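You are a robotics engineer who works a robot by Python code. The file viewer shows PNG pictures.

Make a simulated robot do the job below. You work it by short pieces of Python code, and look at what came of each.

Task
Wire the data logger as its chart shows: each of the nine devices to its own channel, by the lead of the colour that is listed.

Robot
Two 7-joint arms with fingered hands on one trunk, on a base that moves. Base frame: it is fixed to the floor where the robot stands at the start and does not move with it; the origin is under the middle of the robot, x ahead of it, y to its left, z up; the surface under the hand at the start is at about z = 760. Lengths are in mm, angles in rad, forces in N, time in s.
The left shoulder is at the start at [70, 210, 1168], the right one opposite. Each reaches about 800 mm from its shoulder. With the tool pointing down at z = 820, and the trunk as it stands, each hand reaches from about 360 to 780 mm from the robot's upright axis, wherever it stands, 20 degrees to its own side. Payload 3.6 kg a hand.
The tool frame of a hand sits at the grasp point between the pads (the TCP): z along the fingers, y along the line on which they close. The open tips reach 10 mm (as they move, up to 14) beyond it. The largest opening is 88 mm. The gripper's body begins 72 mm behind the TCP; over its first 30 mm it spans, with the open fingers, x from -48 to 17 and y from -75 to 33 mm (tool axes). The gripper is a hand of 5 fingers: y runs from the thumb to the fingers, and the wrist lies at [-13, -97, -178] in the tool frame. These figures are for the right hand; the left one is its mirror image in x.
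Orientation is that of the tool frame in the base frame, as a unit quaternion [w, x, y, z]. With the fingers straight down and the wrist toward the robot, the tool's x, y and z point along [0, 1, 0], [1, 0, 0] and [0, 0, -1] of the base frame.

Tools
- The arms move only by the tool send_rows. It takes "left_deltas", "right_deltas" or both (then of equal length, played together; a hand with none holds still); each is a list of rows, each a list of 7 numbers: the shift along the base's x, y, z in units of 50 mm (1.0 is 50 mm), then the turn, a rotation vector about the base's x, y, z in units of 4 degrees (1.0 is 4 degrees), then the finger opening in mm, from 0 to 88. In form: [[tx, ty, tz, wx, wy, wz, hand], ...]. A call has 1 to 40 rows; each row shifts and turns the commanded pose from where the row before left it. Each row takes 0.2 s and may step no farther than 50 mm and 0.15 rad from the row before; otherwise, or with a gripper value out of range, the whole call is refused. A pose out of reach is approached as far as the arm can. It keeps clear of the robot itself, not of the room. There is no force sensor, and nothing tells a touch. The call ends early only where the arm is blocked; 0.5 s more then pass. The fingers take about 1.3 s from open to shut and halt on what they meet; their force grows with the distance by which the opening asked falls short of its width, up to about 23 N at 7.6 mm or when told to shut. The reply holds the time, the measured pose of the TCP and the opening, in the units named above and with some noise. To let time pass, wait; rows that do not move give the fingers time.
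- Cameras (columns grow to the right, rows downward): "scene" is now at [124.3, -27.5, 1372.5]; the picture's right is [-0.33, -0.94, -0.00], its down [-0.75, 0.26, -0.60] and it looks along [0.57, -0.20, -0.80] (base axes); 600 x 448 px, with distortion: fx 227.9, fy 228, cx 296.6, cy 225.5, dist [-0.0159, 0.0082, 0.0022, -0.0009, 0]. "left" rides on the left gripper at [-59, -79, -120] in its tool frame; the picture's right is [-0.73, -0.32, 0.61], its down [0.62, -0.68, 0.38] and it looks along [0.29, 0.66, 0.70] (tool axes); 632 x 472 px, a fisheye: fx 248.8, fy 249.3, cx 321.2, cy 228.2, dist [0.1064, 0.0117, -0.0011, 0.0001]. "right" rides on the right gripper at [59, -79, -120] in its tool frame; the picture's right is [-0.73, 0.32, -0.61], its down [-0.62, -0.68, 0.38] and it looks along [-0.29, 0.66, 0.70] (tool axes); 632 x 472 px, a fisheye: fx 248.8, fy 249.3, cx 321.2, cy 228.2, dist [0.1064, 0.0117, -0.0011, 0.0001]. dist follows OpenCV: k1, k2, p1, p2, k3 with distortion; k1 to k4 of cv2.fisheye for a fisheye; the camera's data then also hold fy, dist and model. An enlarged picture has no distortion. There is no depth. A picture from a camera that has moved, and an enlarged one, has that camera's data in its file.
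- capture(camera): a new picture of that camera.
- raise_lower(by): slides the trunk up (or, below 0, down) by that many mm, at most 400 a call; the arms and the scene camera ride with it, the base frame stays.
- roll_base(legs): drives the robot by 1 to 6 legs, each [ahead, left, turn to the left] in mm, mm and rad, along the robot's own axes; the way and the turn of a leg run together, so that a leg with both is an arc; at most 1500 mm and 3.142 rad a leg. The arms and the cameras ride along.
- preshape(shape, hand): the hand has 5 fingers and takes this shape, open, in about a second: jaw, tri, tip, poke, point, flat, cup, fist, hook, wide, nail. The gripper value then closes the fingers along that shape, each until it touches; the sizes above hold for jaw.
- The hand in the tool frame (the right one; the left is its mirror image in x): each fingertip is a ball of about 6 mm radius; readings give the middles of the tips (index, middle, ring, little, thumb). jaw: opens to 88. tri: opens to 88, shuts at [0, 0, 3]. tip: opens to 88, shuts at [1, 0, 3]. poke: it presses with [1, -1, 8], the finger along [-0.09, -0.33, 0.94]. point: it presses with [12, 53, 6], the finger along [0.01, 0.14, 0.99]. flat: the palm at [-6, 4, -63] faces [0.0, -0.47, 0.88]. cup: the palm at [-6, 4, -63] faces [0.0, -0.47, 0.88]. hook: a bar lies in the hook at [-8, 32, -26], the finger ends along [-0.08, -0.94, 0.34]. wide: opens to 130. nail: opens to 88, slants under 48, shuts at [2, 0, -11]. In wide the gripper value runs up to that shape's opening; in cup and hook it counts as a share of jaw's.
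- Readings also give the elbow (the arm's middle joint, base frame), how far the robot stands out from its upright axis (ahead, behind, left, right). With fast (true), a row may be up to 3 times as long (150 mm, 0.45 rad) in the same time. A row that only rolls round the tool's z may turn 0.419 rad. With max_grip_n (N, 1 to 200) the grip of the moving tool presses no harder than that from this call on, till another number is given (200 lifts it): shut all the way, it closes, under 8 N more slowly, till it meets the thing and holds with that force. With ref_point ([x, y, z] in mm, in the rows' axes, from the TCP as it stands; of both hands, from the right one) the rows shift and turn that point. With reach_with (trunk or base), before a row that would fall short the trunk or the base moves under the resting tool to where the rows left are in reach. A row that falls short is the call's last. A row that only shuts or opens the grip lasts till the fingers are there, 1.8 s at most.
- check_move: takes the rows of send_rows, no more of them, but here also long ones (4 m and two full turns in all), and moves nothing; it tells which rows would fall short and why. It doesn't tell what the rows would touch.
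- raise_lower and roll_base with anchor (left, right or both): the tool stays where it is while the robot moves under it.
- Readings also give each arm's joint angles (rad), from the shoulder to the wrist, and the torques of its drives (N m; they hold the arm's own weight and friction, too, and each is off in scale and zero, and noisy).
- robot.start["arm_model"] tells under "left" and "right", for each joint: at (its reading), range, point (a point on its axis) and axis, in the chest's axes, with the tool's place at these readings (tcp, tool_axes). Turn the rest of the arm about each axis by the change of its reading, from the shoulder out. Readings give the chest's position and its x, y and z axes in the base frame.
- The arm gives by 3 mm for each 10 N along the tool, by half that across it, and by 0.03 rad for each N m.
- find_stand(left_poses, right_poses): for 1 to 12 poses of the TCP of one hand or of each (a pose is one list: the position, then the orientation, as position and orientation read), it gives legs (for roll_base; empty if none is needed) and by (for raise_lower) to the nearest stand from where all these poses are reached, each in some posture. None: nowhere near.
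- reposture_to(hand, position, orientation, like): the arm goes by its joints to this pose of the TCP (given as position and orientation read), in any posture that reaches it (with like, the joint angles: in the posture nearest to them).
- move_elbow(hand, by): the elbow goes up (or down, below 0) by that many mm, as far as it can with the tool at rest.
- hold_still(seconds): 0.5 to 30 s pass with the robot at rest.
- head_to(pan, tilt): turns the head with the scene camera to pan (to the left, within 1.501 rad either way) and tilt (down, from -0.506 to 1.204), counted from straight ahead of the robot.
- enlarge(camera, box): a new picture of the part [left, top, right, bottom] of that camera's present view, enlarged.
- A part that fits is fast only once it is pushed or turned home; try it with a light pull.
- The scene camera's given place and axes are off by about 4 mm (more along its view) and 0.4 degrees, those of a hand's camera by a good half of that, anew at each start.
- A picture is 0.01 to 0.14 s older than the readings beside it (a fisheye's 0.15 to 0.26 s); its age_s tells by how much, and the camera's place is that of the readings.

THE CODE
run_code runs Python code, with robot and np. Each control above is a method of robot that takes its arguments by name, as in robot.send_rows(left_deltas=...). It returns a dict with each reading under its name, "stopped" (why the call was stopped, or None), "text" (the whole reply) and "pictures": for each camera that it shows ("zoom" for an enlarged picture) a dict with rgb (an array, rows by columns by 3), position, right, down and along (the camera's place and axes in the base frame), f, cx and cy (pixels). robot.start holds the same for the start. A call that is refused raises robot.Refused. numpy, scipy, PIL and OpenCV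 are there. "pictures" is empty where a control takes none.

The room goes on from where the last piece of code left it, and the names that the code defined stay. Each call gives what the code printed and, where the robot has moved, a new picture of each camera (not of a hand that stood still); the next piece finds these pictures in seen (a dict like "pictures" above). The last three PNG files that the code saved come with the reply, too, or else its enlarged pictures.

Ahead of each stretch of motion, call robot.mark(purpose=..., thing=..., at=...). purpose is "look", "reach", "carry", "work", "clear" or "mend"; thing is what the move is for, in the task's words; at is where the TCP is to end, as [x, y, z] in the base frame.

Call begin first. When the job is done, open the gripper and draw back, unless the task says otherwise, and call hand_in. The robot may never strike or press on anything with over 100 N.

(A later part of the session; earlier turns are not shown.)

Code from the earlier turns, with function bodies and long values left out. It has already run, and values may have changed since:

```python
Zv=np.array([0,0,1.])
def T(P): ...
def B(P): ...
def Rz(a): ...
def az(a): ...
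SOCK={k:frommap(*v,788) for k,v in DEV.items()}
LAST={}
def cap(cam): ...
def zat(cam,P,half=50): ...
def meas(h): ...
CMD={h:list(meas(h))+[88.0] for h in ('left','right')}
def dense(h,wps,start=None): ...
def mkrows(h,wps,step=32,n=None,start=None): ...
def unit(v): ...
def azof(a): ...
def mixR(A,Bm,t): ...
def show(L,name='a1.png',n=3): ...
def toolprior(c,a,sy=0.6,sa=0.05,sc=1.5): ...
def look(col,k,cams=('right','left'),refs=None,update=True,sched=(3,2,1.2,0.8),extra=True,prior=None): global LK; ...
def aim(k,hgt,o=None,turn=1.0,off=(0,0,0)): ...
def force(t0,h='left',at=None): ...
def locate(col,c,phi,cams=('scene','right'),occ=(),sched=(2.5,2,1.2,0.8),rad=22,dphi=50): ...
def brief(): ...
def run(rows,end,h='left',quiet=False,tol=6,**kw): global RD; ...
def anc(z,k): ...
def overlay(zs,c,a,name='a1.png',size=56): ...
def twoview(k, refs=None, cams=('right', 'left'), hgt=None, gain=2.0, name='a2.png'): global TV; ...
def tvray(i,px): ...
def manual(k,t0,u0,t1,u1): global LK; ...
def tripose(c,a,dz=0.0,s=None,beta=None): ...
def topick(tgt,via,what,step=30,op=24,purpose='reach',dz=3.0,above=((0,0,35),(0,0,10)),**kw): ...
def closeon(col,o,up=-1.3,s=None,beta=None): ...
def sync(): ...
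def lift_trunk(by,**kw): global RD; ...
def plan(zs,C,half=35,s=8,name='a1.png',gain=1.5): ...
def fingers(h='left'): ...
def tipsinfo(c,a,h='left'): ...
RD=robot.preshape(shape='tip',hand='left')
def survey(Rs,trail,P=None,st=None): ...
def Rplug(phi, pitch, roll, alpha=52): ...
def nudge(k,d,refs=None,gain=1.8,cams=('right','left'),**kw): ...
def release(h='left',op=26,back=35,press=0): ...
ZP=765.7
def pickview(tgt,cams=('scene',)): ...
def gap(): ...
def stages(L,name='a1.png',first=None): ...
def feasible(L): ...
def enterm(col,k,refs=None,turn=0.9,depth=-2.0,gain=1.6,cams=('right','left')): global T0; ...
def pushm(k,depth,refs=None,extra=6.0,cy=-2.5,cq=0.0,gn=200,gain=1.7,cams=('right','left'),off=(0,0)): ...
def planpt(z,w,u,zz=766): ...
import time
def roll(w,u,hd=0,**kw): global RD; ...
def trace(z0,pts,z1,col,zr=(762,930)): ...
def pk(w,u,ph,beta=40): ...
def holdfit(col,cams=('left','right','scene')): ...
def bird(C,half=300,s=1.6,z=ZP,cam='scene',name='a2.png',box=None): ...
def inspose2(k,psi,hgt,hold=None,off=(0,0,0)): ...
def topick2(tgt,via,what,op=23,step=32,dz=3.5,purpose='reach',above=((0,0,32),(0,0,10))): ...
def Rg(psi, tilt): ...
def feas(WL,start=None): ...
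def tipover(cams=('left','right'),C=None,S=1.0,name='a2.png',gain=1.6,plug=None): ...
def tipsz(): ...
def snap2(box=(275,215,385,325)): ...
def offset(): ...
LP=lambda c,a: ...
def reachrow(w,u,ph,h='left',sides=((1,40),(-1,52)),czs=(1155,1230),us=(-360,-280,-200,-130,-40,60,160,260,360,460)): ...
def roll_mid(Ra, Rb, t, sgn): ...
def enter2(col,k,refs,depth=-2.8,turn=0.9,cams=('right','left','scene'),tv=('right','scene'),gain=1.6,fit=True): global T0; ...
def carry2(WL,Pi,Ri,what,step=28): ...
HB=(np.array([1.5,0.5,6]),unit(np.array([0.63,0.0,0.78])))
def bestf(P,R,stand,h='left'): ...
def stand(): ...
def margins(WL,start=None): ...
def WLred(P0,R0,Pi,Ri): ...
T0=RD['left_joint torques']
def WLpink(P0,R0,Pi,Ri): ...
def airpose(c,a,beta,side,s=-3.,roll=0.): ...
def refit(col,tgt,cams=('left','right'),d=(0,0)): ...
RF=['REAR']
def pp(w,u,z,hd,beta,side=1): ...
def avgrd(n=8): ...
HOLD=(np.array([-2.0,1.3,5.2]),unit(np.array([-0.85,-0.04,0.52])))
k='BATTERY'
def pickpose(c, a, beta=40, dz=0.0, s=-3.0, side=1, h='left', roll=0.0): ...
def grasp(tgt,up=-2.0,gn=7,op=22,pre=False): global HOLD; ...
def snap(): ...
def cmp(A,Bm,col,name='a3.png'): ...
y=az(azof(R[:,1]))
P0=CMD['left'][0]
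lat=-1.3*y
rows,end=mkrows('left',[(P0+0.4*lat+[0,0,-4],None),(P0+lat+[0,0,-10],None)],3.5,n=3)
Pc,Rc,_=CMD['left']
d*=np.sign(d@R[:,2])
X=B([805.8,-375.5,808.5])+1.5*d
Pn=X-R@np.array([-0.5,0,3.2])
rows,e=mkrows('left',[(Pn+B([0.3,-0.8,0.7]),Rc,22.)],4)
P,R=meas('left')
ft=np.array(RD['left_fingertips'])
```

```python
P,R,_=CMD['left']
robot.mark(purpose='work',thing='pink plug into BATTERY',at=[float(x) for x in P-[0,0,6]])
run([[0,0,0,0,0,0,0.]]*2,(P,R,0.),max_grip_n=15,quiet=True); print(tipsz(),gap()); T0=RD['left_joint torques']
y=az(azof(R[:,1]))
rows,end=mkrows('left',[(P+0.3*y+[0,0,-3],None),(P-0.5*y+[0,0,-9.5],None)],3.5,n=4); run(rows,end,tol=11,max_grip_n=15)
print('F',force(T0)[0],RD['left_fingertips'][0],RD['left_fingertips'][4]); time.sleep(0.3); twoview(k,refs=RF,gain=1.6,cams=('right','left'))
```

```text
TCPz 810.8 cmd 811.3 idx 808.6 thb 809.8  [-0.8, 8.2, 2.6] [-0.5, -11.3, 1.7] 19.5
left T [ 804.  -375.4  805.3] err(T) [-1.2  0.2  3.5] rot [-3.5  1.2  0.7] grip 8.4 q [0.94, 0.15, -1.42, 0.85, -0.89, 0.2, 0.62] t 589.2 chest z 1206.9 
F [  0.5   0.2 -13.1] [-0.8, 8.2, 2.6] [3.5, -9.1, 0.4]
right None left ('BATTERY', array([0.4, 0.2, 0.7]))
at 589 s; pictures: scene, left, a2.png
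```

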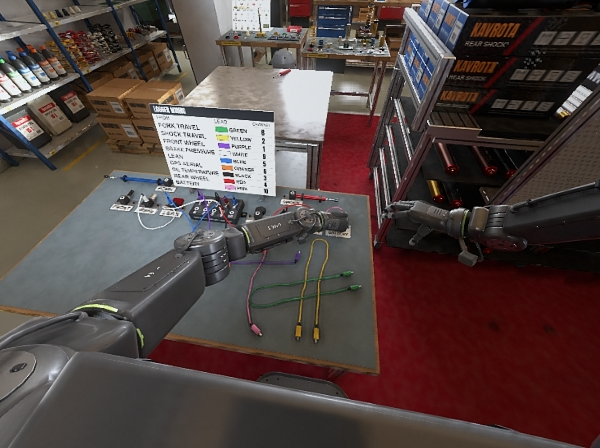

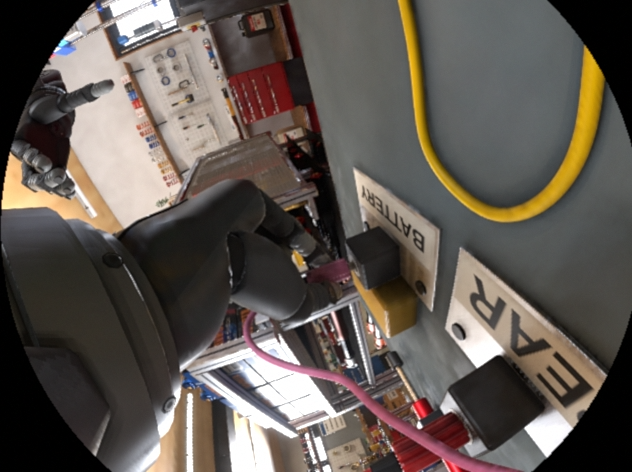

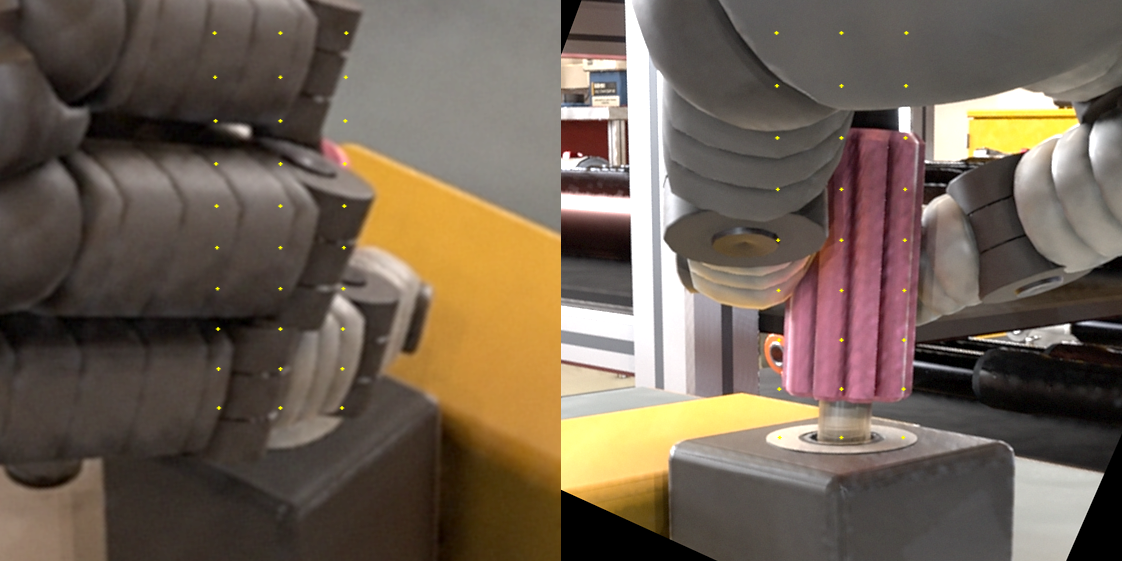

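```python
nudge(k,[0.9,0.6,-4.2],RF,gain=1.6,max_grip_n=17)
```

```text
left T [ 805.8 -375.5  800.4] err(T) [-0.4 -0.5  2.8] rot [-3.5  1.2  0.7] grip 7.8 q [0.92, 0.13, -1.39, 0.82, -0.89, 0.22, 0.58] t 589.9 chest z 1206.8 
F [  1.8  -0.6 -13.7] [-0.8, 8.2, 2.6] [1.3, -9.0, 1.3]
right None left None
at 590 s; pictures: scene, left, a2.png
```

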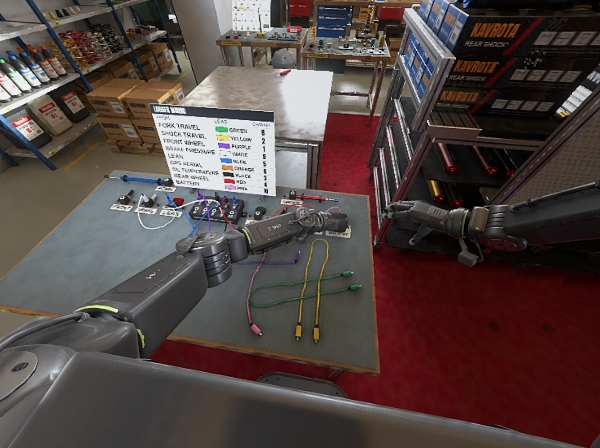

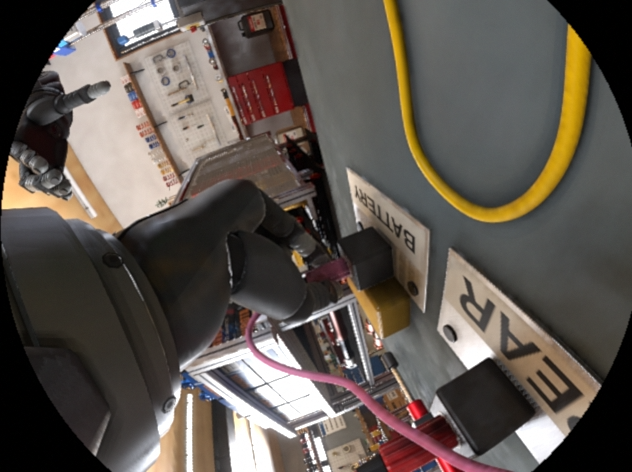

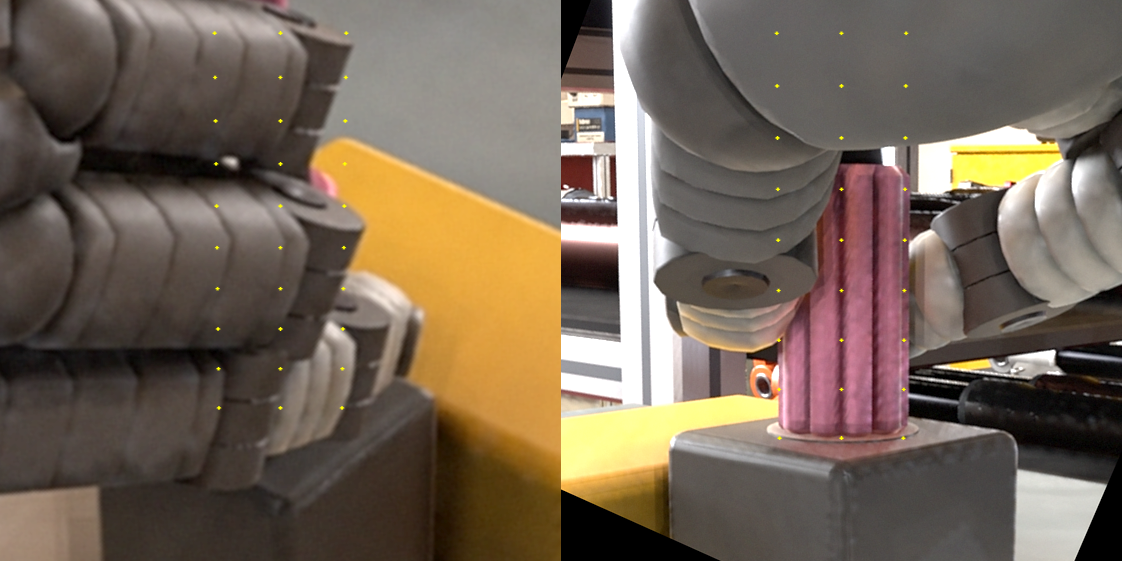

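```python
c=B([401,222,ZP]); a=az(88-13.9)
for st in ((180,-100),(180,-150),(180,-190),(150,-150),(150,-230),(120,-150)):
  for ch in (1207,1240):
    S=(st[0],st[1],0,ch)
    print(S,'pick',[round(bestf(*pickpose(c,a,beta=b,side=-1,s=-3.5),S)[0],2) for b in (42,50)],'GPS',[(p,round(bestf(*inspose2('GPS',p,0,hold=HB),S)[0],2)) for p in (0,15,30,45,60)],
          'purple',round(bestf(*pickpose(B([660,-248,0]),az(-5-13.9),beta=50,side=-1),S)[0],2))
print(T(LAST['right']['position']))
```

```text
(180, -100, 0, 1207) pick [0.22, 0.29] GPS [(0, 0.85), (15, 0.85), (30, 0.59), (45, 0.36), (60, 0.25)] purple 0.55
(180, -100, 0, 1240) pick [0.33, 0.33] GPS [(0, 0.75), (15, 0.8), (30, 0.65), (45, 0.43), (60, 0.28)] purple 0.51
(180, -150, 0, 1207) pick [0.23, 0.26] GPS [(0, 0.9), (15, 0.95), (30, 0.65), (45, 0.41), (60, 0.27)] purple 0.71
(180, -150, 0, 1240) pick [0.3, 0.32] GPS [(0, 0.77), (15, 0.92), (30, 0.71), (45, 0.49), (60, 0.29)] purple 0.67
(180, -190, 0, 1207) pick [0.25, 0.26] GPS [(0, 0.89), (15, 0.99), (30, 0.71), (45, 0.45), (60, 0.27)] purple 0.83
(180, -190, 0, 1240) pick [0.3, 0.31] GPS [(0, 0.77), (15, 0.95), (30, 0.77), (45, 0.54), (60, 0.34)] purple 0.79
(150, -150, 0, 1207) pick [0.26, 0.31] GPS [(0, 0.7), (15, 0.88), (30, 0.73), (45, 0.46), (60, 0.29)] purple 0.67
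(150, -150, 0, 1240) pick [0.37, 0.39] GPS [(0, 0.55), (15, 0.75), (30, 0.79), (45, 0.54), (60, 0.35)] purple 0.63
(150, -230, 0, 1207) pick [0.3, 0.35] GPS [(0, 0.66), (15, 0.88), (30, 0.85), (45, 0.56), (60, 0.37)] purple 0.9
(150, -230, 0, 1240) pick [0.37, 0.41] GPS [(0, 0.51), (15, 0.76), (30, 0.89), (45, 0.63), (60, 0.45)] purple 0.86
(120, -150, 0, 1207) pick [0.29, 0.35] GPS [(0, 0.42), (15, 0.67), (30, 0.78), (45, 0.55), (60, 0.37)] purple 0.63
(120, -150, 0, 1240) pick [0.42, 0.47] GPS [(0, 0.17), (15, 0.52), (30, 0.65), (45, 0.62), (60, 0.43)] purple 0.58
[ 549.8 -580.3 1035. ]
at 590 s; pictures: none, as the robot has not moved
```

```python
PK=dict(beta=50,side=-1,s=-3.5)
c=B([401,222,ZP]); a=az(88-13.9); Pp,Rp=pickpose(c,a,**PK)
Pb,R=release(op=21,back=40)
dB=B([165-148,-140+311,0]); Pe=Pp+B([15,-45,95])-dB
WL=[(Pb,R,22.),(B([735,-350,890]),mixR(R,Rp,0.1),22.),(B([600,-180,930]),mixR(R,Rp,0.5),22.),(Pe+B([25,-40,35]),mixR(R,Rp,0.92),22.),(Pe,Rp,22.)]
print(feas(WL),margins(WL))
robot.mark(purpose='reach',thing='orange plug',at=[float(x) for x in Pp])
rows,e=mkrows('left',WL,36); run(rows,e)
cap('right'); show([zat('right',SOCK['BATTERY']+[0,0,20],50)],'a2.png')
roll(165,-140); time.sleep(0.3)
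tgt=locate('orange',c,88-13.9,cams=('left',))
```

```text
(False, 'left hand would fall short: row 11, 12, 13, 14 (row 11: joint 4, 6 at its end (1 is at the shoulder); short by 38.0 mm and 0.122 rad; the last pose is') [0.46, 0.7, 0.81, 0.81, 0.58, 0.41, 0.28, 0.16, 0.06, -9, -9, -9, -9, -9]
!!! time: 595.2
left_position: [499.3, -265.3, 923.9]
left_orientation: [-0.125, 0.85, 0.278, 0.43]
left_gripper_width: 21.4
left_shape: tip
left_fingertips: [[-1.1, 17.2, 3.3], [7.1, -3.0, -40.4], [20.8, -6.1, -47.2], [30.5, -6.6, -52.2], [0.5, -16.9, 2.8]]
left_joint angles: [-0.084, 0.567, -0.691, 2.51, -0.515, -1.4, -0.185]
left_joint torques: [3.38, 2.39, 1.02, 3.99, -0.32, 0.26, 0.04]
left_elbow: [229.3, -6.0, 930.9]
left hand out of reach, approached as far as the arm can: row 13 (row 13: joint 4, 6 at its end (1 is at the shoulder); short by 10.0 mm and 0.035 rad)
right_position: [526.2, -648.5, 958.8]
right_orientation: [0.079, 0.364, 0.906, 0.2]
right_gripper_width: 87.9
right_shape: jaw
right_fingertips: [[4.6, 49.2, 1.7], [-8.4, 50.0, 2.8], [-22.5, 50.5, -0.5], [-35.7, 47.6, -15.8], [-0.2, -50.0, 0.9]]
right_joint angles: [-0.948, 2.552, 0.059, 1.829, 1.311, 0.726, 0.41]
right_joint torques: [11.94, 2.5, 2.35, -1.74, 0.26, 0.56, -0.07]
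right_elbow: [266.8, -779.2, 1330.7]
left joints allow a turn about the tool's z of: [0.0, -1.571]
trunk travel left (down, up): [-738.0, 202.0]
robot x, y, heading: [68.8, -337.0, -0.242]
stands out: [570.0, 267.0, 434.0, 449.0]
chest position: [76.2, -339.4, 1205.3]
chest axes: [[0.9708, -0.24, -0.0025], [0.24, 0.9708, 0.0003], [0.0023, -0.0009, 1.0]]
head pan, tilt: [0.152, 0.902]
left T [ 548.4 -137.6  923.9] err(T) [ 150.1 -138.    61.4] rot [  30.6  -54.8 -673.5] grip 21.4 q [-0.08, 0.57, -0.69, 2.51, -0.52, -1.4, -0.18] t 595.2 chest z 1205.3 
Traceback (most recent call last):
  File "code241", line 8, in <module>
    rows,e=mkrows('left',WL,36); run(rows,e)
                                 ~~~^^^^^^^^
  File "code53", line 8, in run
    if bad: raise RuntimeError('move fell short')
            ^^^^^^^^^^^^^^^^^^^^^^^^^^^^^^^^^^^^^
RuntimeError: move fell short
at 595 s; pictures: scene, left
```

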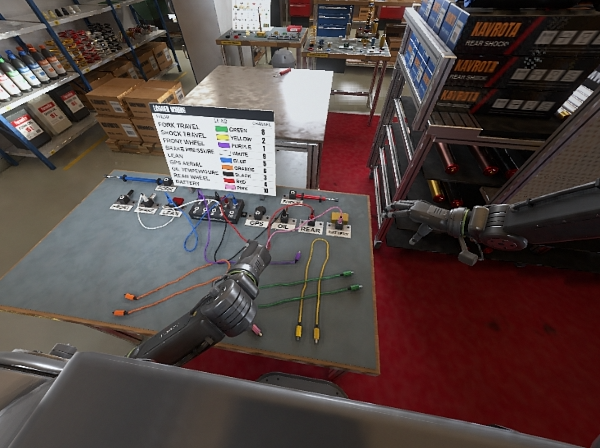

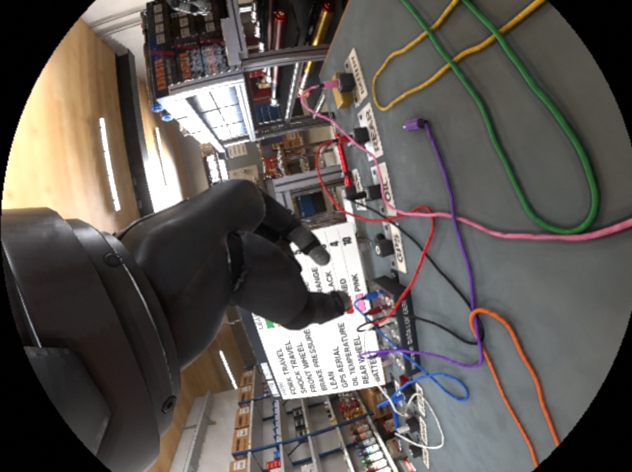

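```python
sync(); CMD['left'][2]=22.
tgt=locate('orange',c,88-13.9,cams=('scene',))
Pp,Rp=pickpose(tgt['c'],tgt['a'],**PK); P,R=meas('left')
def marg(WL,S,start):
    L,f=dense('left',WL,start); return [round(bestf(*f(t)[:2],S)[0],2) for t in np.linspace(0,L,10)]
for S in ((165,-140,0,1205),(150,-150,0,1240),(135,-170,0,1240),(135,-170,0,1205)):
    s0=stand(); P1=P+B([S[0]-s0[0],S[1]-s0[1],S[3]-s0[3]])
    for hv in ((40,0,55),(20,0,35)):
        WL=[(Pp+B([110,-50,100]),mixR(R,Rp,0.5)),(Pp+B(hv),Rp),(Pp,Rp)]
        print(S,hv,marg(WL,S,[P1,R,22.]))
cap('right'); show([zat('right',SOCK['BATTERY']+[0,0,20],50)],'a2.png')
```

```text
orange [402.  221.1 765.7] phi(table) 97.9 32 1.0
(165, -140, 0, 1205) (40, 0, 55) [0.02, 0.02, 0.03, 0.05, 0.07, 0.1, 0.12, 0.16, 0.21, 0.31]
(165, -140, 0, 1205) (20, 0, 35) [0.02, 0.02, 0.03, 0.04, 0.06, 0.09, 0.12, 0.15, 0.22, 0.31]
(150, -150, 0, 1240) (40, 0, 55) [0.02, 0.06, 0.11, 0.16, 0.2, 0.24, 0.27, 0.3, 0.36, 0.45]
(150, -150, 0, 1240) (20, 0, 35) [0.02, 0.06, 0.09, 0.14, 0.18, 0.23, 0.27, 0.3, 0.36, 0.45]
(135, -170, 0, 1240) (40, 0, 55) [0.02, 0.06, 0.11, 0.17, 0.23, 0.28, 0.3, 0.33, 0.38, 0.46]
(135, -170, 0, 1240) (20, 0, 35) [0.02, 0.05, 0.09, 0.14, 0.2, 0.27, 0.3, 0.33, 0.39, 0.46]
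(135, -170, 0, 1205) (40, 0, 55) [0.02, 0.03, 0.06, 0.09, 0.13, 0.17, 0.19, 0.22, 0.26, 0.36]
(135, -170, 0, 1205) (20, 0, 35) [0.02, 0.03, 0.05, 0.08, 0.12, 0.16, 0.19, 0.21, 0.27, 0.36]
at 595 s; pictures: a1.png, a2.png
```

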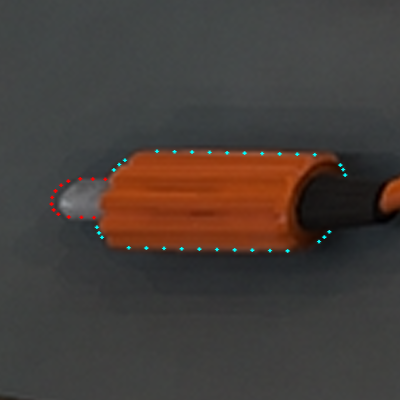

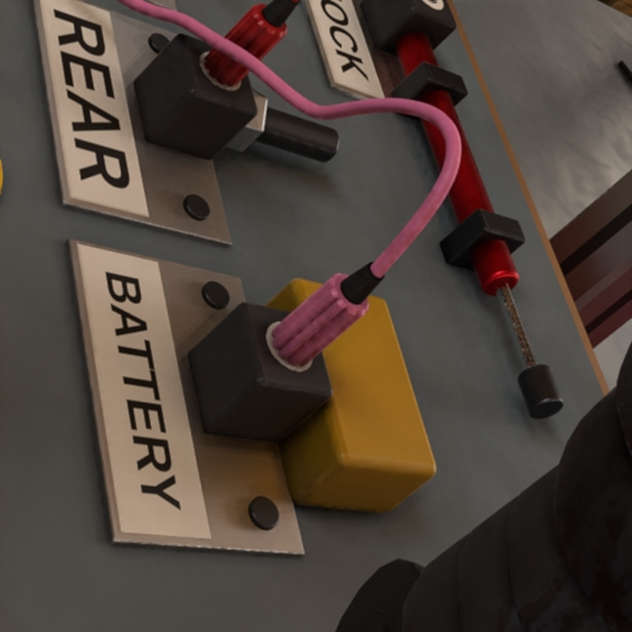

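```python
robot.mark(purpose='reach',thing='orange plug',at=[float(x) for x in Pp])
roll(142,-165); CMD['left'][2]=22.; time.sleep(0.3)
tgt=locate('orange',tgt['c'],azof(tgt['a']),cams=('left',),rad=8,dphi=15)
PK=dict(beta=50,side=-1,s=-3.5,roll=0.)
Pp,Rp=pickpose(tgt['c'],tgt['a'],**PK); P,R=meas('left')
via=[(Pp+B([105,-70,100]),mixR(R,Rp,0.45),22.),(Pp+B([35,-5,55]),mixR(R,Rp,0.95),22.)]
print(feas(via+[(Pp+B([4,0,24]),Rp,22.),(Pp,Rp,22.)]))
Pi,Ri=inspose2('GPS',32,8,hold=HB)
WL=[(Pp+B([8,0,25]),Rp),(B([480,190,845]),mixR(Rp,Ri,0.25)),(B([600,70,915]),mixR(Rp,Ri,0.65)),(B([730,-50,900]),mixR(Rp,Ri,0.95)),(Pi+B([-8,0,25]),Ri),(Pi,Ri)]
print(marg(WL,stand(),[Pp,Rp,0.]))
```

```text
stopped None base [ 144.3 -168.5    0. ] hd 0.1 chest z 1205.6
left T [541.5   7.2 925. ] err(T) [0. 0. 0.] rot [0. 0. 0.] grip 21.4 q [-0.09, 0.56, -0.7, 2.51, -0.52, -1.4, -0.18] t 597.3 chest z 1205.6 
Traceback (most recent call last):
  File "code38", line 11, in locate
    c=np.array([c[0],c[1],ZP]); cap(cams[0]); c,phi=coarse(zat(cams[0],c),col,c,phi,rad,dphi); zs=[]
                                                    ~~~~~~^^^^^^^^^^^^^^^^^^^^^^^^^^^^^^^^^^^
  File "code38", line 3, in coarse
    s=3; half=rad+22; m=plugness(rect(z,c,half,s),col); best_=(-9,); yy,xx=np.mgrid[-20*s:20*s+1,-20*s:20*s+1]/s
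                                 ~~~~^^^^^^^^^^^^
  File "code13", line 24, in rect
    uv=proj(p,X.reshape(-1,3)).astype(np.float32)
       ~~~~^^^^^^^^^^^^^^^^^^^
  File "code3", line 18, in proj
    P=np.array(P,float).reshape(-1,3); c=(P-p['position'])@camR(p); m=p.get('model')
                                            ~^^^^^^^^^^^^
TypeError: 'NoneType' object is not subscriptable
at 597 s; pictures: scene, right, left
```

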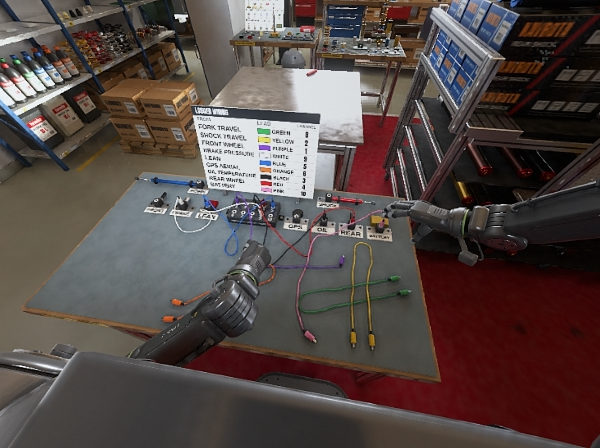

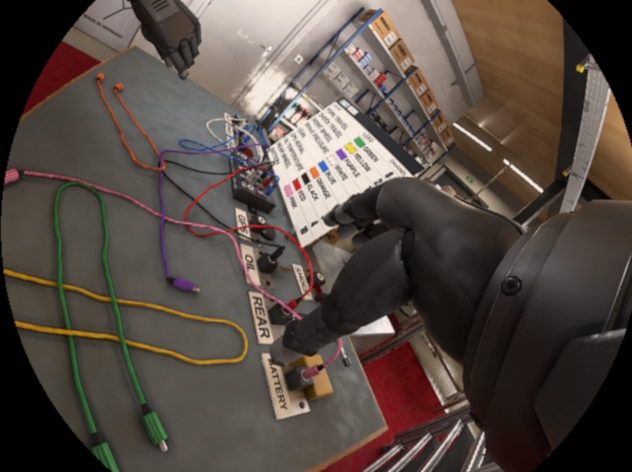

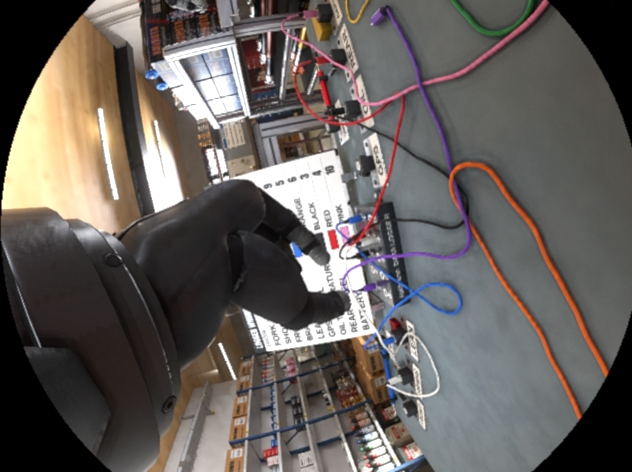

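```python
tgt=locate('orange',tgt['c'],azof(tgt['a']),cams=('scene',),rad=8,dphi=15)
PK=dict(beta=50,side=-1,s=-3.5,roll=0.)
Pp,Rp=pickpose(tgt['c'],tgt['a'],**PK); P,R=meas('left')
via=[(Pp+B([105,-70,100]),mixR(R,Rp,0.45),22.),(Pp+B([35,-5,55]),mixR(R,Rp,0.95),22.)]
print(feas(via+[(Pp+B([4,0,24]),Rp,22.),(Pp,Rp,22.)]))
Pi,Ri=inspose2('GPS',32,8,hold=HB)
WL=[(Pp+B([8,0,25]),Rp),(B([480,190,845]),mixR(Rp,Ri,0.25)),(B([600,70,915]),mixR(Rp,Ri,0.65)),(B([730,-50,900]),mixR(Rp,Ri,0.95)),(Pi+B([-8,0,25]),Ri),(Pi,Ri)]
print(marg(WL,stand(),[Pp,Rp,0.]))
```

```text
orange [401.6 220.9 765.8] phi(table) 98.4 32 1.0
(True, 'every row is in reach')
[0.35, 0.18, 0.13, 0.09, 0.14, 0.22, 0.32, 0.44, 0.57, 0.72]
at 597 s; pictures: scene, a1.png
```

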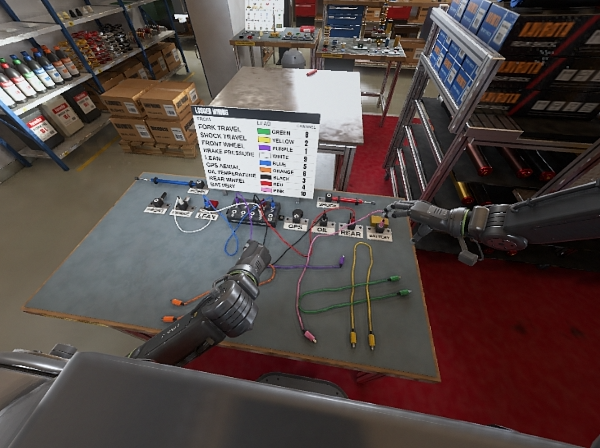

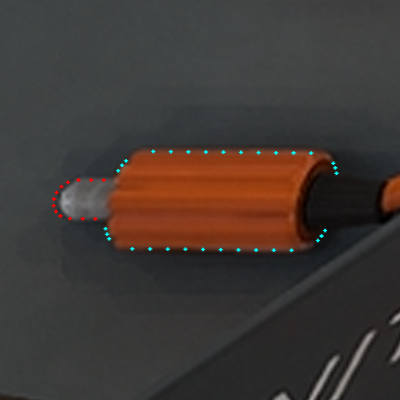

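```python
topick2(tgt,via,'orange plug',op=22,step=30,above=((4,0,24),(0,0,10)))
time.sleep(0.4); tgt2=refit('orange',tgt,cams=('left',)); tipover(cams=('left','scene'))
```

```text
left T [401.9 214.5 772. ] err(T) [ 0.  -0.7  1. ] rot [ 3.5  2.9 -1.8] grip 21.4 q [-0.72, 0.2, -0.01, 2.18, -0.88, -1.07, 0.3] t 601.0 chest z 1205.8 
[394.8 209.4 769. ] phi 104.7 21 0.95
index along 3.1 across -25.5 up -0.0; thumb along 7.5 across 8.3 up 1.6
at 601 s; pictures: scene, left, a1.png, a2.png
```

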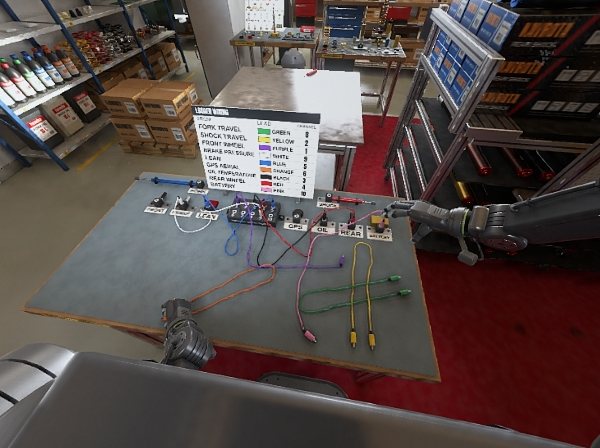

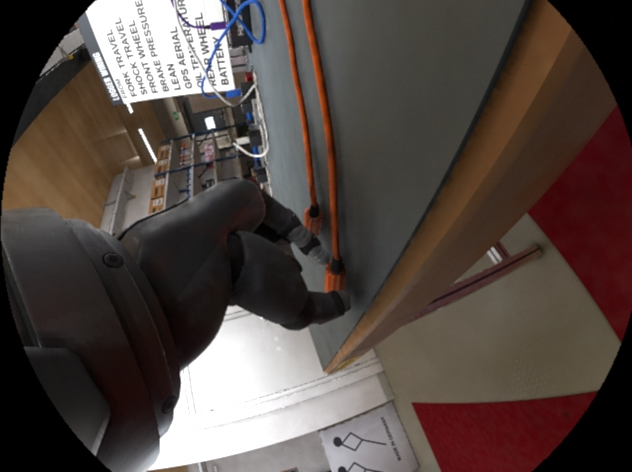

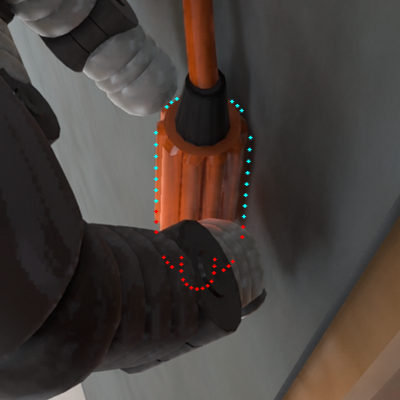

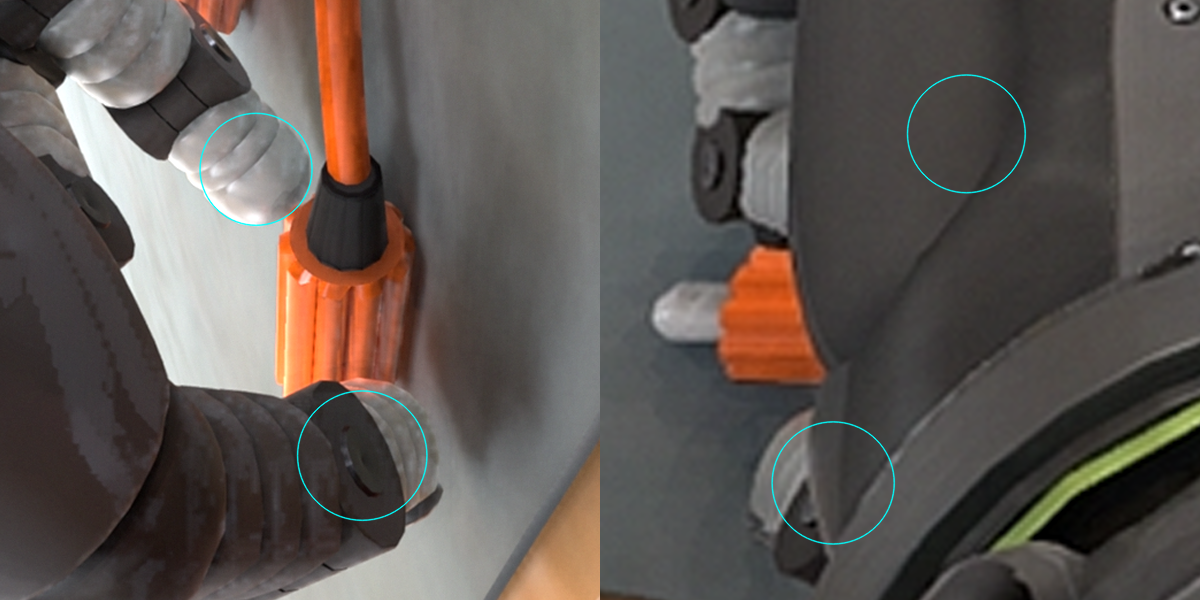

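```python
grasp(tgt,up=-2.0,gn=7); time.sleep(0.3); tipover(cams=('left','scene'))
```

```text
down TCPz 767.8 cmd 765.5 idx 766.1 thb 767.1  [-0.4, 16.8, 2.2] [1.7, -16.7, 3.1] [ 0.   0.8 -6. ]
firm TCPz 769.1 cmd 765.5 idx 766.3 thb 768.3  [0.2, 12.9, 4.7] [1.2, -9.8, 2.7] [-2.5  1.3 -7.7] 22.7
at 603 s; pictures: scene, left, a2.png
```

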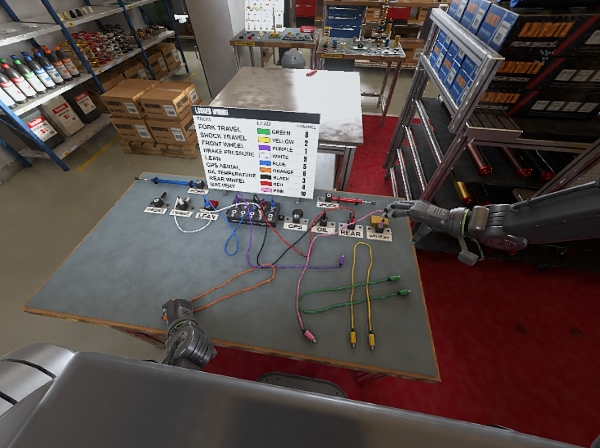

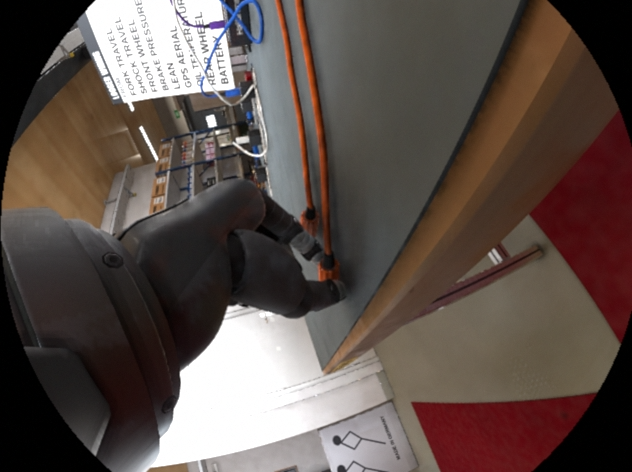

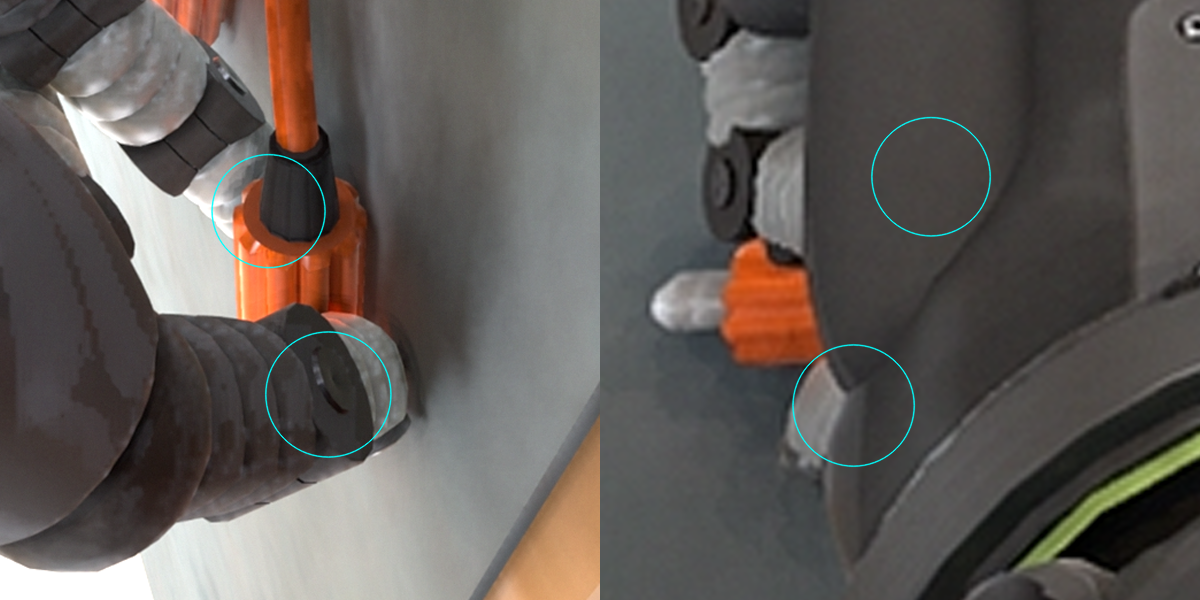

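```python
k='GPS'; RF=['OIL',10]
HOLD=(np.array([3.0,1.5,6.3]),HOLD[1])
P,R,_=CMD['left']; Pi,Ri=inspose2(k,32,8)
WL=[(P+B([6,0,24]),R),(B([500,200,835]),mixR(R,Ri,0.2)),(B([620,75,905]),mixR(R,Ri,0.62)),(B([730,-55,895]),mixR(R,Ri,0.95)),(Pi+B([-8,0,25]),Ri)]
print(margins(WL+[(Pi,Ri)]))
carry2(WL,Pi,Ri,'orange plug to GPS',step=28)
look('orange',k,cams=('right','left','scene'),refs=RF,prior=LP); offset(); twoview(k,RF,cams=('right','scene'))
```

```text
[0.35, 0.23, 0.21, 0.15, 0.04, 0.1, 0.14, 0.24, 0.3, 0.36, 0.43, 0.51, 0.62, 0.72]
(False, "left hand would fall short: row 6, 7, 8, 9, 10, 11, 12, 13 (row 6: the arm would meet the robot's body; short by 6.0 mm and 0.017 rad; another posture")
Traceback (most recent call last):
  File "code247", line 6, in <module>
    carry2(WL,Pi,Ri,'orange plug to GPS',step=28)
    ~~~~~~^^^^^^^^^^^^^^^^^^^^^^^^^^^^^^^^^^^^^^^
  File "code153", line 16, in carry2
    if not ok[0]: print(ok); raise RuntimeError('reach')
                             ^^^^^^^^^^^^^^^^^^^^^^^^^^^
RuntimeError: reach
at 603 s; pictures: scene
```

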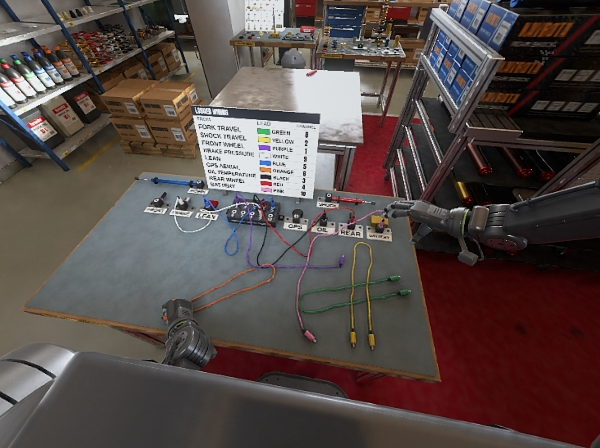

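```python
best=[]
for f1,f2 in ((0.2,0.62),(0.4,0.8),(0.1,0.4)):
  for t1,t2 in ((0,0),(-20,-30),(-30,-45)):
    for p1,p2 in (([500,200,835],[620,75,905]),([500,150,830],[600,20,890])):
        W=[(P+B([6,0,24]),R),(B(p1),Rz(t1)@mixR(R,Ri,f1)),(B(p2),Rz(t2)@mixR(R,Ri,f2)),(B([730,-60,890]),Rz(t2/4)@mixR(R,Ri,0.95)),(Pi+B([-8,0,25]),Ri)]
        m=margins(W+[(Pi,Ri)]); ok=feas(W+[(Pi,Ri)])[0]; best.append((ok,min(m),W)); print(f1,t1,p1,ok,min(m))
```

```text
0.2 0 [500, 200, 835] False 0.04
0.2 0 [500, 150, 830] False -0.05
0.2 -20 [500, 200, 835] True 0.17
0.2 -20 [500, 150, 830] True 0.12
0.2 -30 [500, 200, 835] True 0.16
0.2 -30 [500, 150, 830] True 0.14
0.4 0 [500, 200, 835] True 0.12
0.4 0 [500, 150, 830] False 0.06
0.4 -20 [500, 200, 835] True 0.15
0.4 -20 [500, 150, 830] True 0.14
0.4 -30 [500, 200, 835] True 0.15
0.4 -30 [500, 150, 830] True 0.14
0.1 0 [500, 200, 835] False -0.05
0.1 0 [500, 150, 830] False -0.1
0.1 -20 [500, 200, 835] True 0.17
0.1 -20 [500, 150, 830] False 0.07
0.1 -30 [500, 200, 835] True 0.18
0.1 -30 [500, 150, 830] True 0.14
at 603 s; pictures: scene
```

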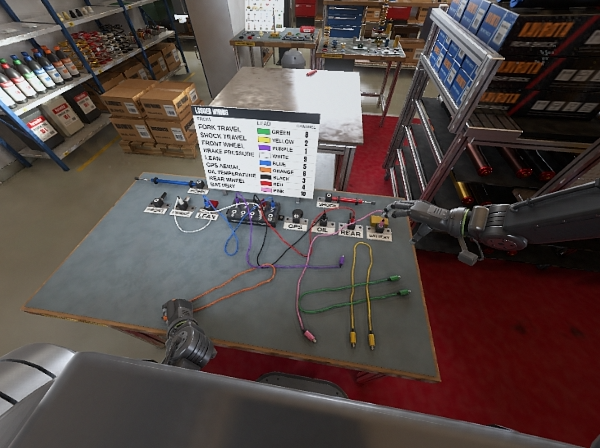

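```python
WL=best[2][2]
carry2(WL,Pi,Ri,'orange plug to GPS',step=28)
look('orange',k,cams=('right','left','scene'),refs=RF,prior=LP); offset(); twoview(k,RF,cams=('right','scene'))
```

```text
left T [803.2 -73.8 824.2] err(T) [ 0.5  0.6 -0.6] rot [ 5.4  2.2 -5. ] grip 7.5 q [0.49, 0.2, -0.5, 1.33, 0.09, -0.81, 1.32] t 609.8 chest z 1205.6 
TCPz 824.2 cmd 824.8 idx 820.7 thb 822.0  [0.2, 11.0, 4.4] [0.4, -9.5, 2.5] 20.5
right ring ('GPS', array([-1.6,  0.5, -0.9]), np.float64(7.75)); left ring None; scene ring ('GPS', array([-0.1, -0.3, -0.1]), np.float64(7.63)); 
hold c [1.1 3.3 4.6] a [73.7  9.9 66.9] alpha -47.8
tip-sock [ 2.5  5.2 10.2] tilt% [ 1.  17.1] n 47 0.91
offset out 0.1  along -1.6  y 2.6 gap 20.5
right ('GPS', array([-1.7,  0.6, -0.8])) scene ('GPS', array([-0.1, -0.4, -0.1]))
at 610 s; pictures: scene, left, a1.png, a2.png
```

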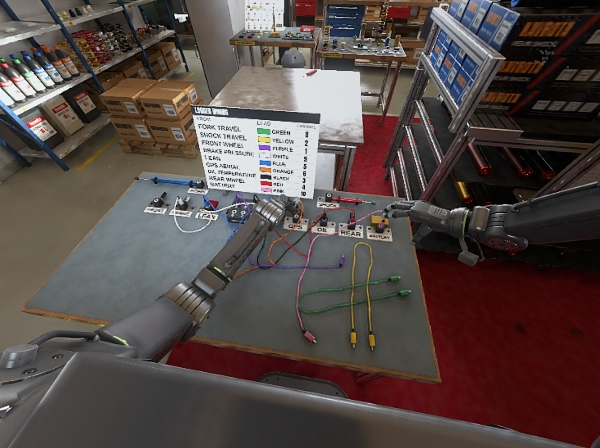

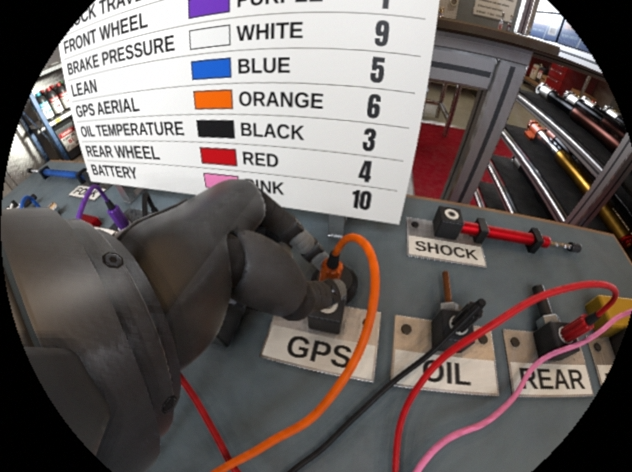

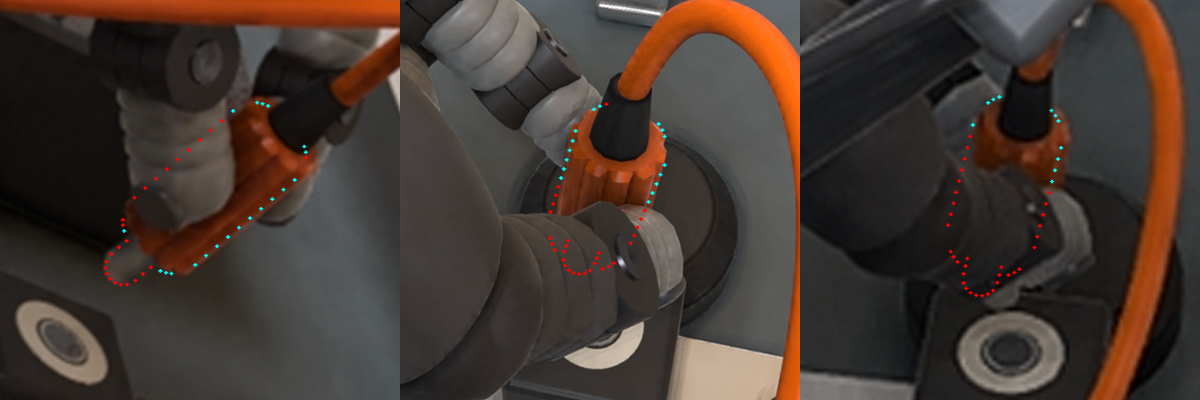

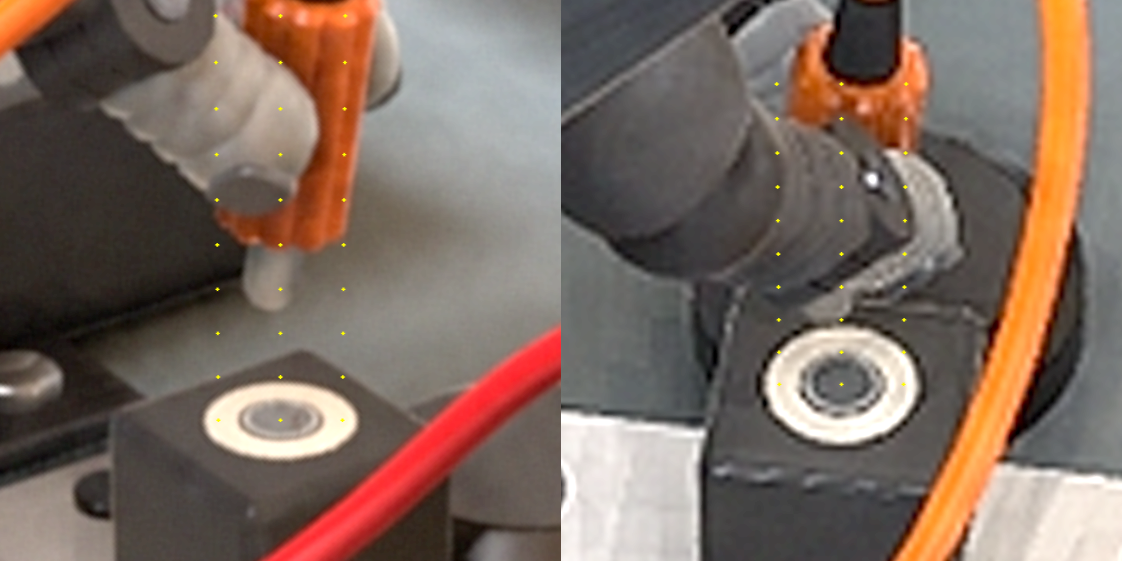

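```python
def near(col,k,refs,h=2.5,turn=0.95,cams=('right','left','scene'),tv=('right','scene'),gain=1.6):
    Pn,Rn=aim(k,h,turn=turn)
    robot.mark(purpose='work',thing=f'{col} plug into '+(k if isinstance(k,str) else f'channel {k}'),at=[float(x) for x in Pn-[0,0,12]])
    rows,end=mkrows('left',[(Pn,Rn)],5); run(rows,end); print(tipsz(),round(gap(),1)); time.sleep(0.4)
    look(col,k,cams=cams,refs=refs,prior=lambda c,a:toolprior(c,a,sa=0.08,sc=1.5)); offset(); twoview(k,refs=refs,cams=tv,gain=gain)
near('orange',k,RF)
```

```text
left T [801.3 -74.  817.2] err(T) [ 0.9  1.2 -0.2] rot [ 2.4 -0.1 -6.1] grip 7.5 q [0.47, 0.22, -0.48, 1.29, 0.26, -0.7, 1.32] t 612.4 chest z 1205.4 
TCPz 817.2 cmd 817.4 idx 813.1 thb 816.1  [0.2, 11.0, 4.4] [0.4, -9.5, 2.5] 20.5
right ring ('GPS', array([-1.6,  0.6, -0.8]), np.float64(7.75)); left ring None; scene ring None; 
hold c [0.  2.4 5.4] a [71.5  0.2 69.9] alpha -45.7
tip-sock [-1.1 -2.9  3.4] tilt% [-6.2 -7.5] n 49 0.98
offset out 1.5  along -1.1  y 1.8 gap 20.5
right ('GPS', array([-1.7,  0.7, -0.7])) scene None
at 612 s; pictures: scene, left, a1.png, a2.png
```

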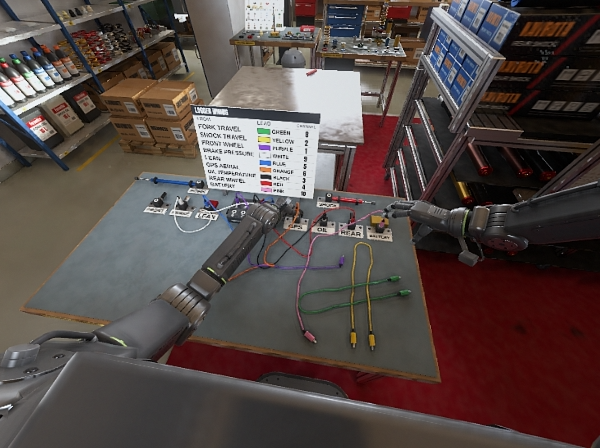

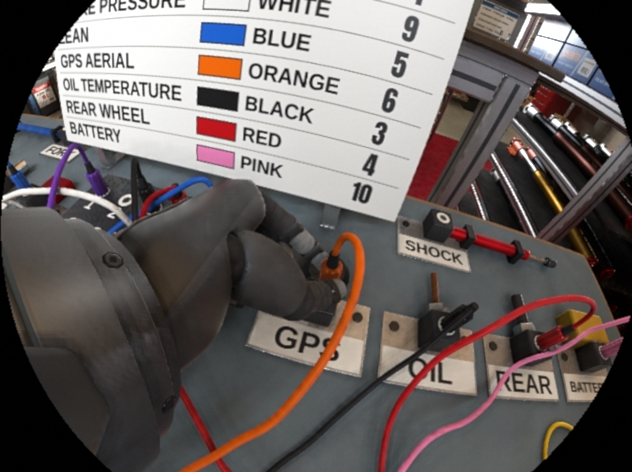

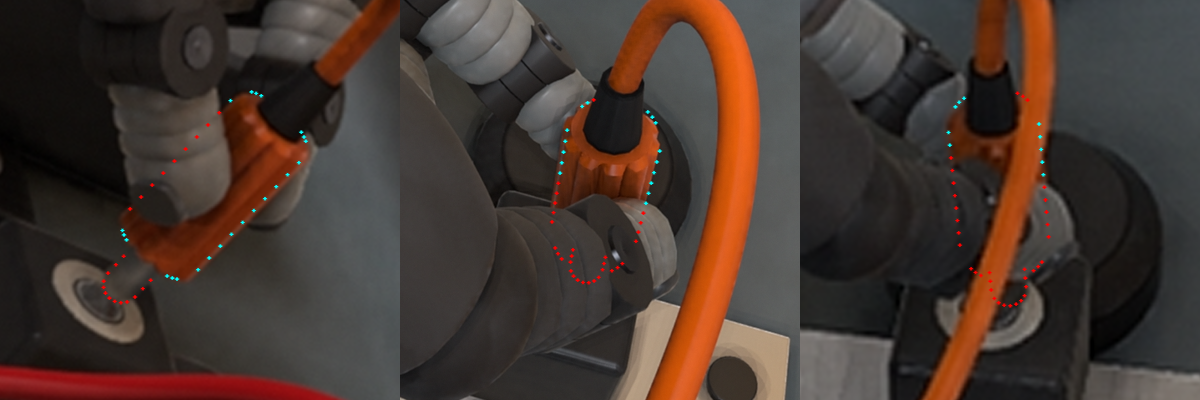

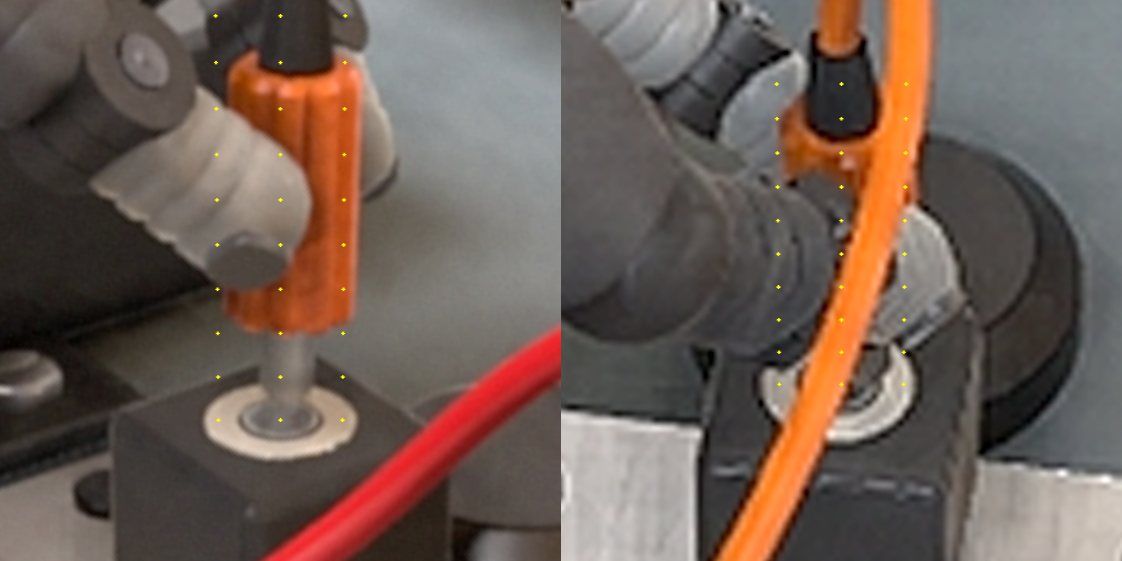

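```python
enter2('orange',k,RF,depth=-4.0,turn=0.75,fit=False); print(gap())
```

```text
left T [800.6 -73.8 812.6] err(T) [ 0.3 -0.1  2.5] rot [ 1.   5.3 -4.6] grip 7.9 q [0.45, 0.21, -0.48, 1.29, 0.17, -0.66, 1.32] t 616.0 chest z 1205.4 
[-0.7 -0.7 -2.8] TCPz 812.6 cmd 810.1 idx 809.8 thb 811.4  [-0.3, 11.8, 3.8] [-0.2, -9.1, 2.4]
right ('GPS', array([-1.6,  0.7, -0.7])) scene None 
20.9
at 616 s; pictures: scene, left, a2.png
```

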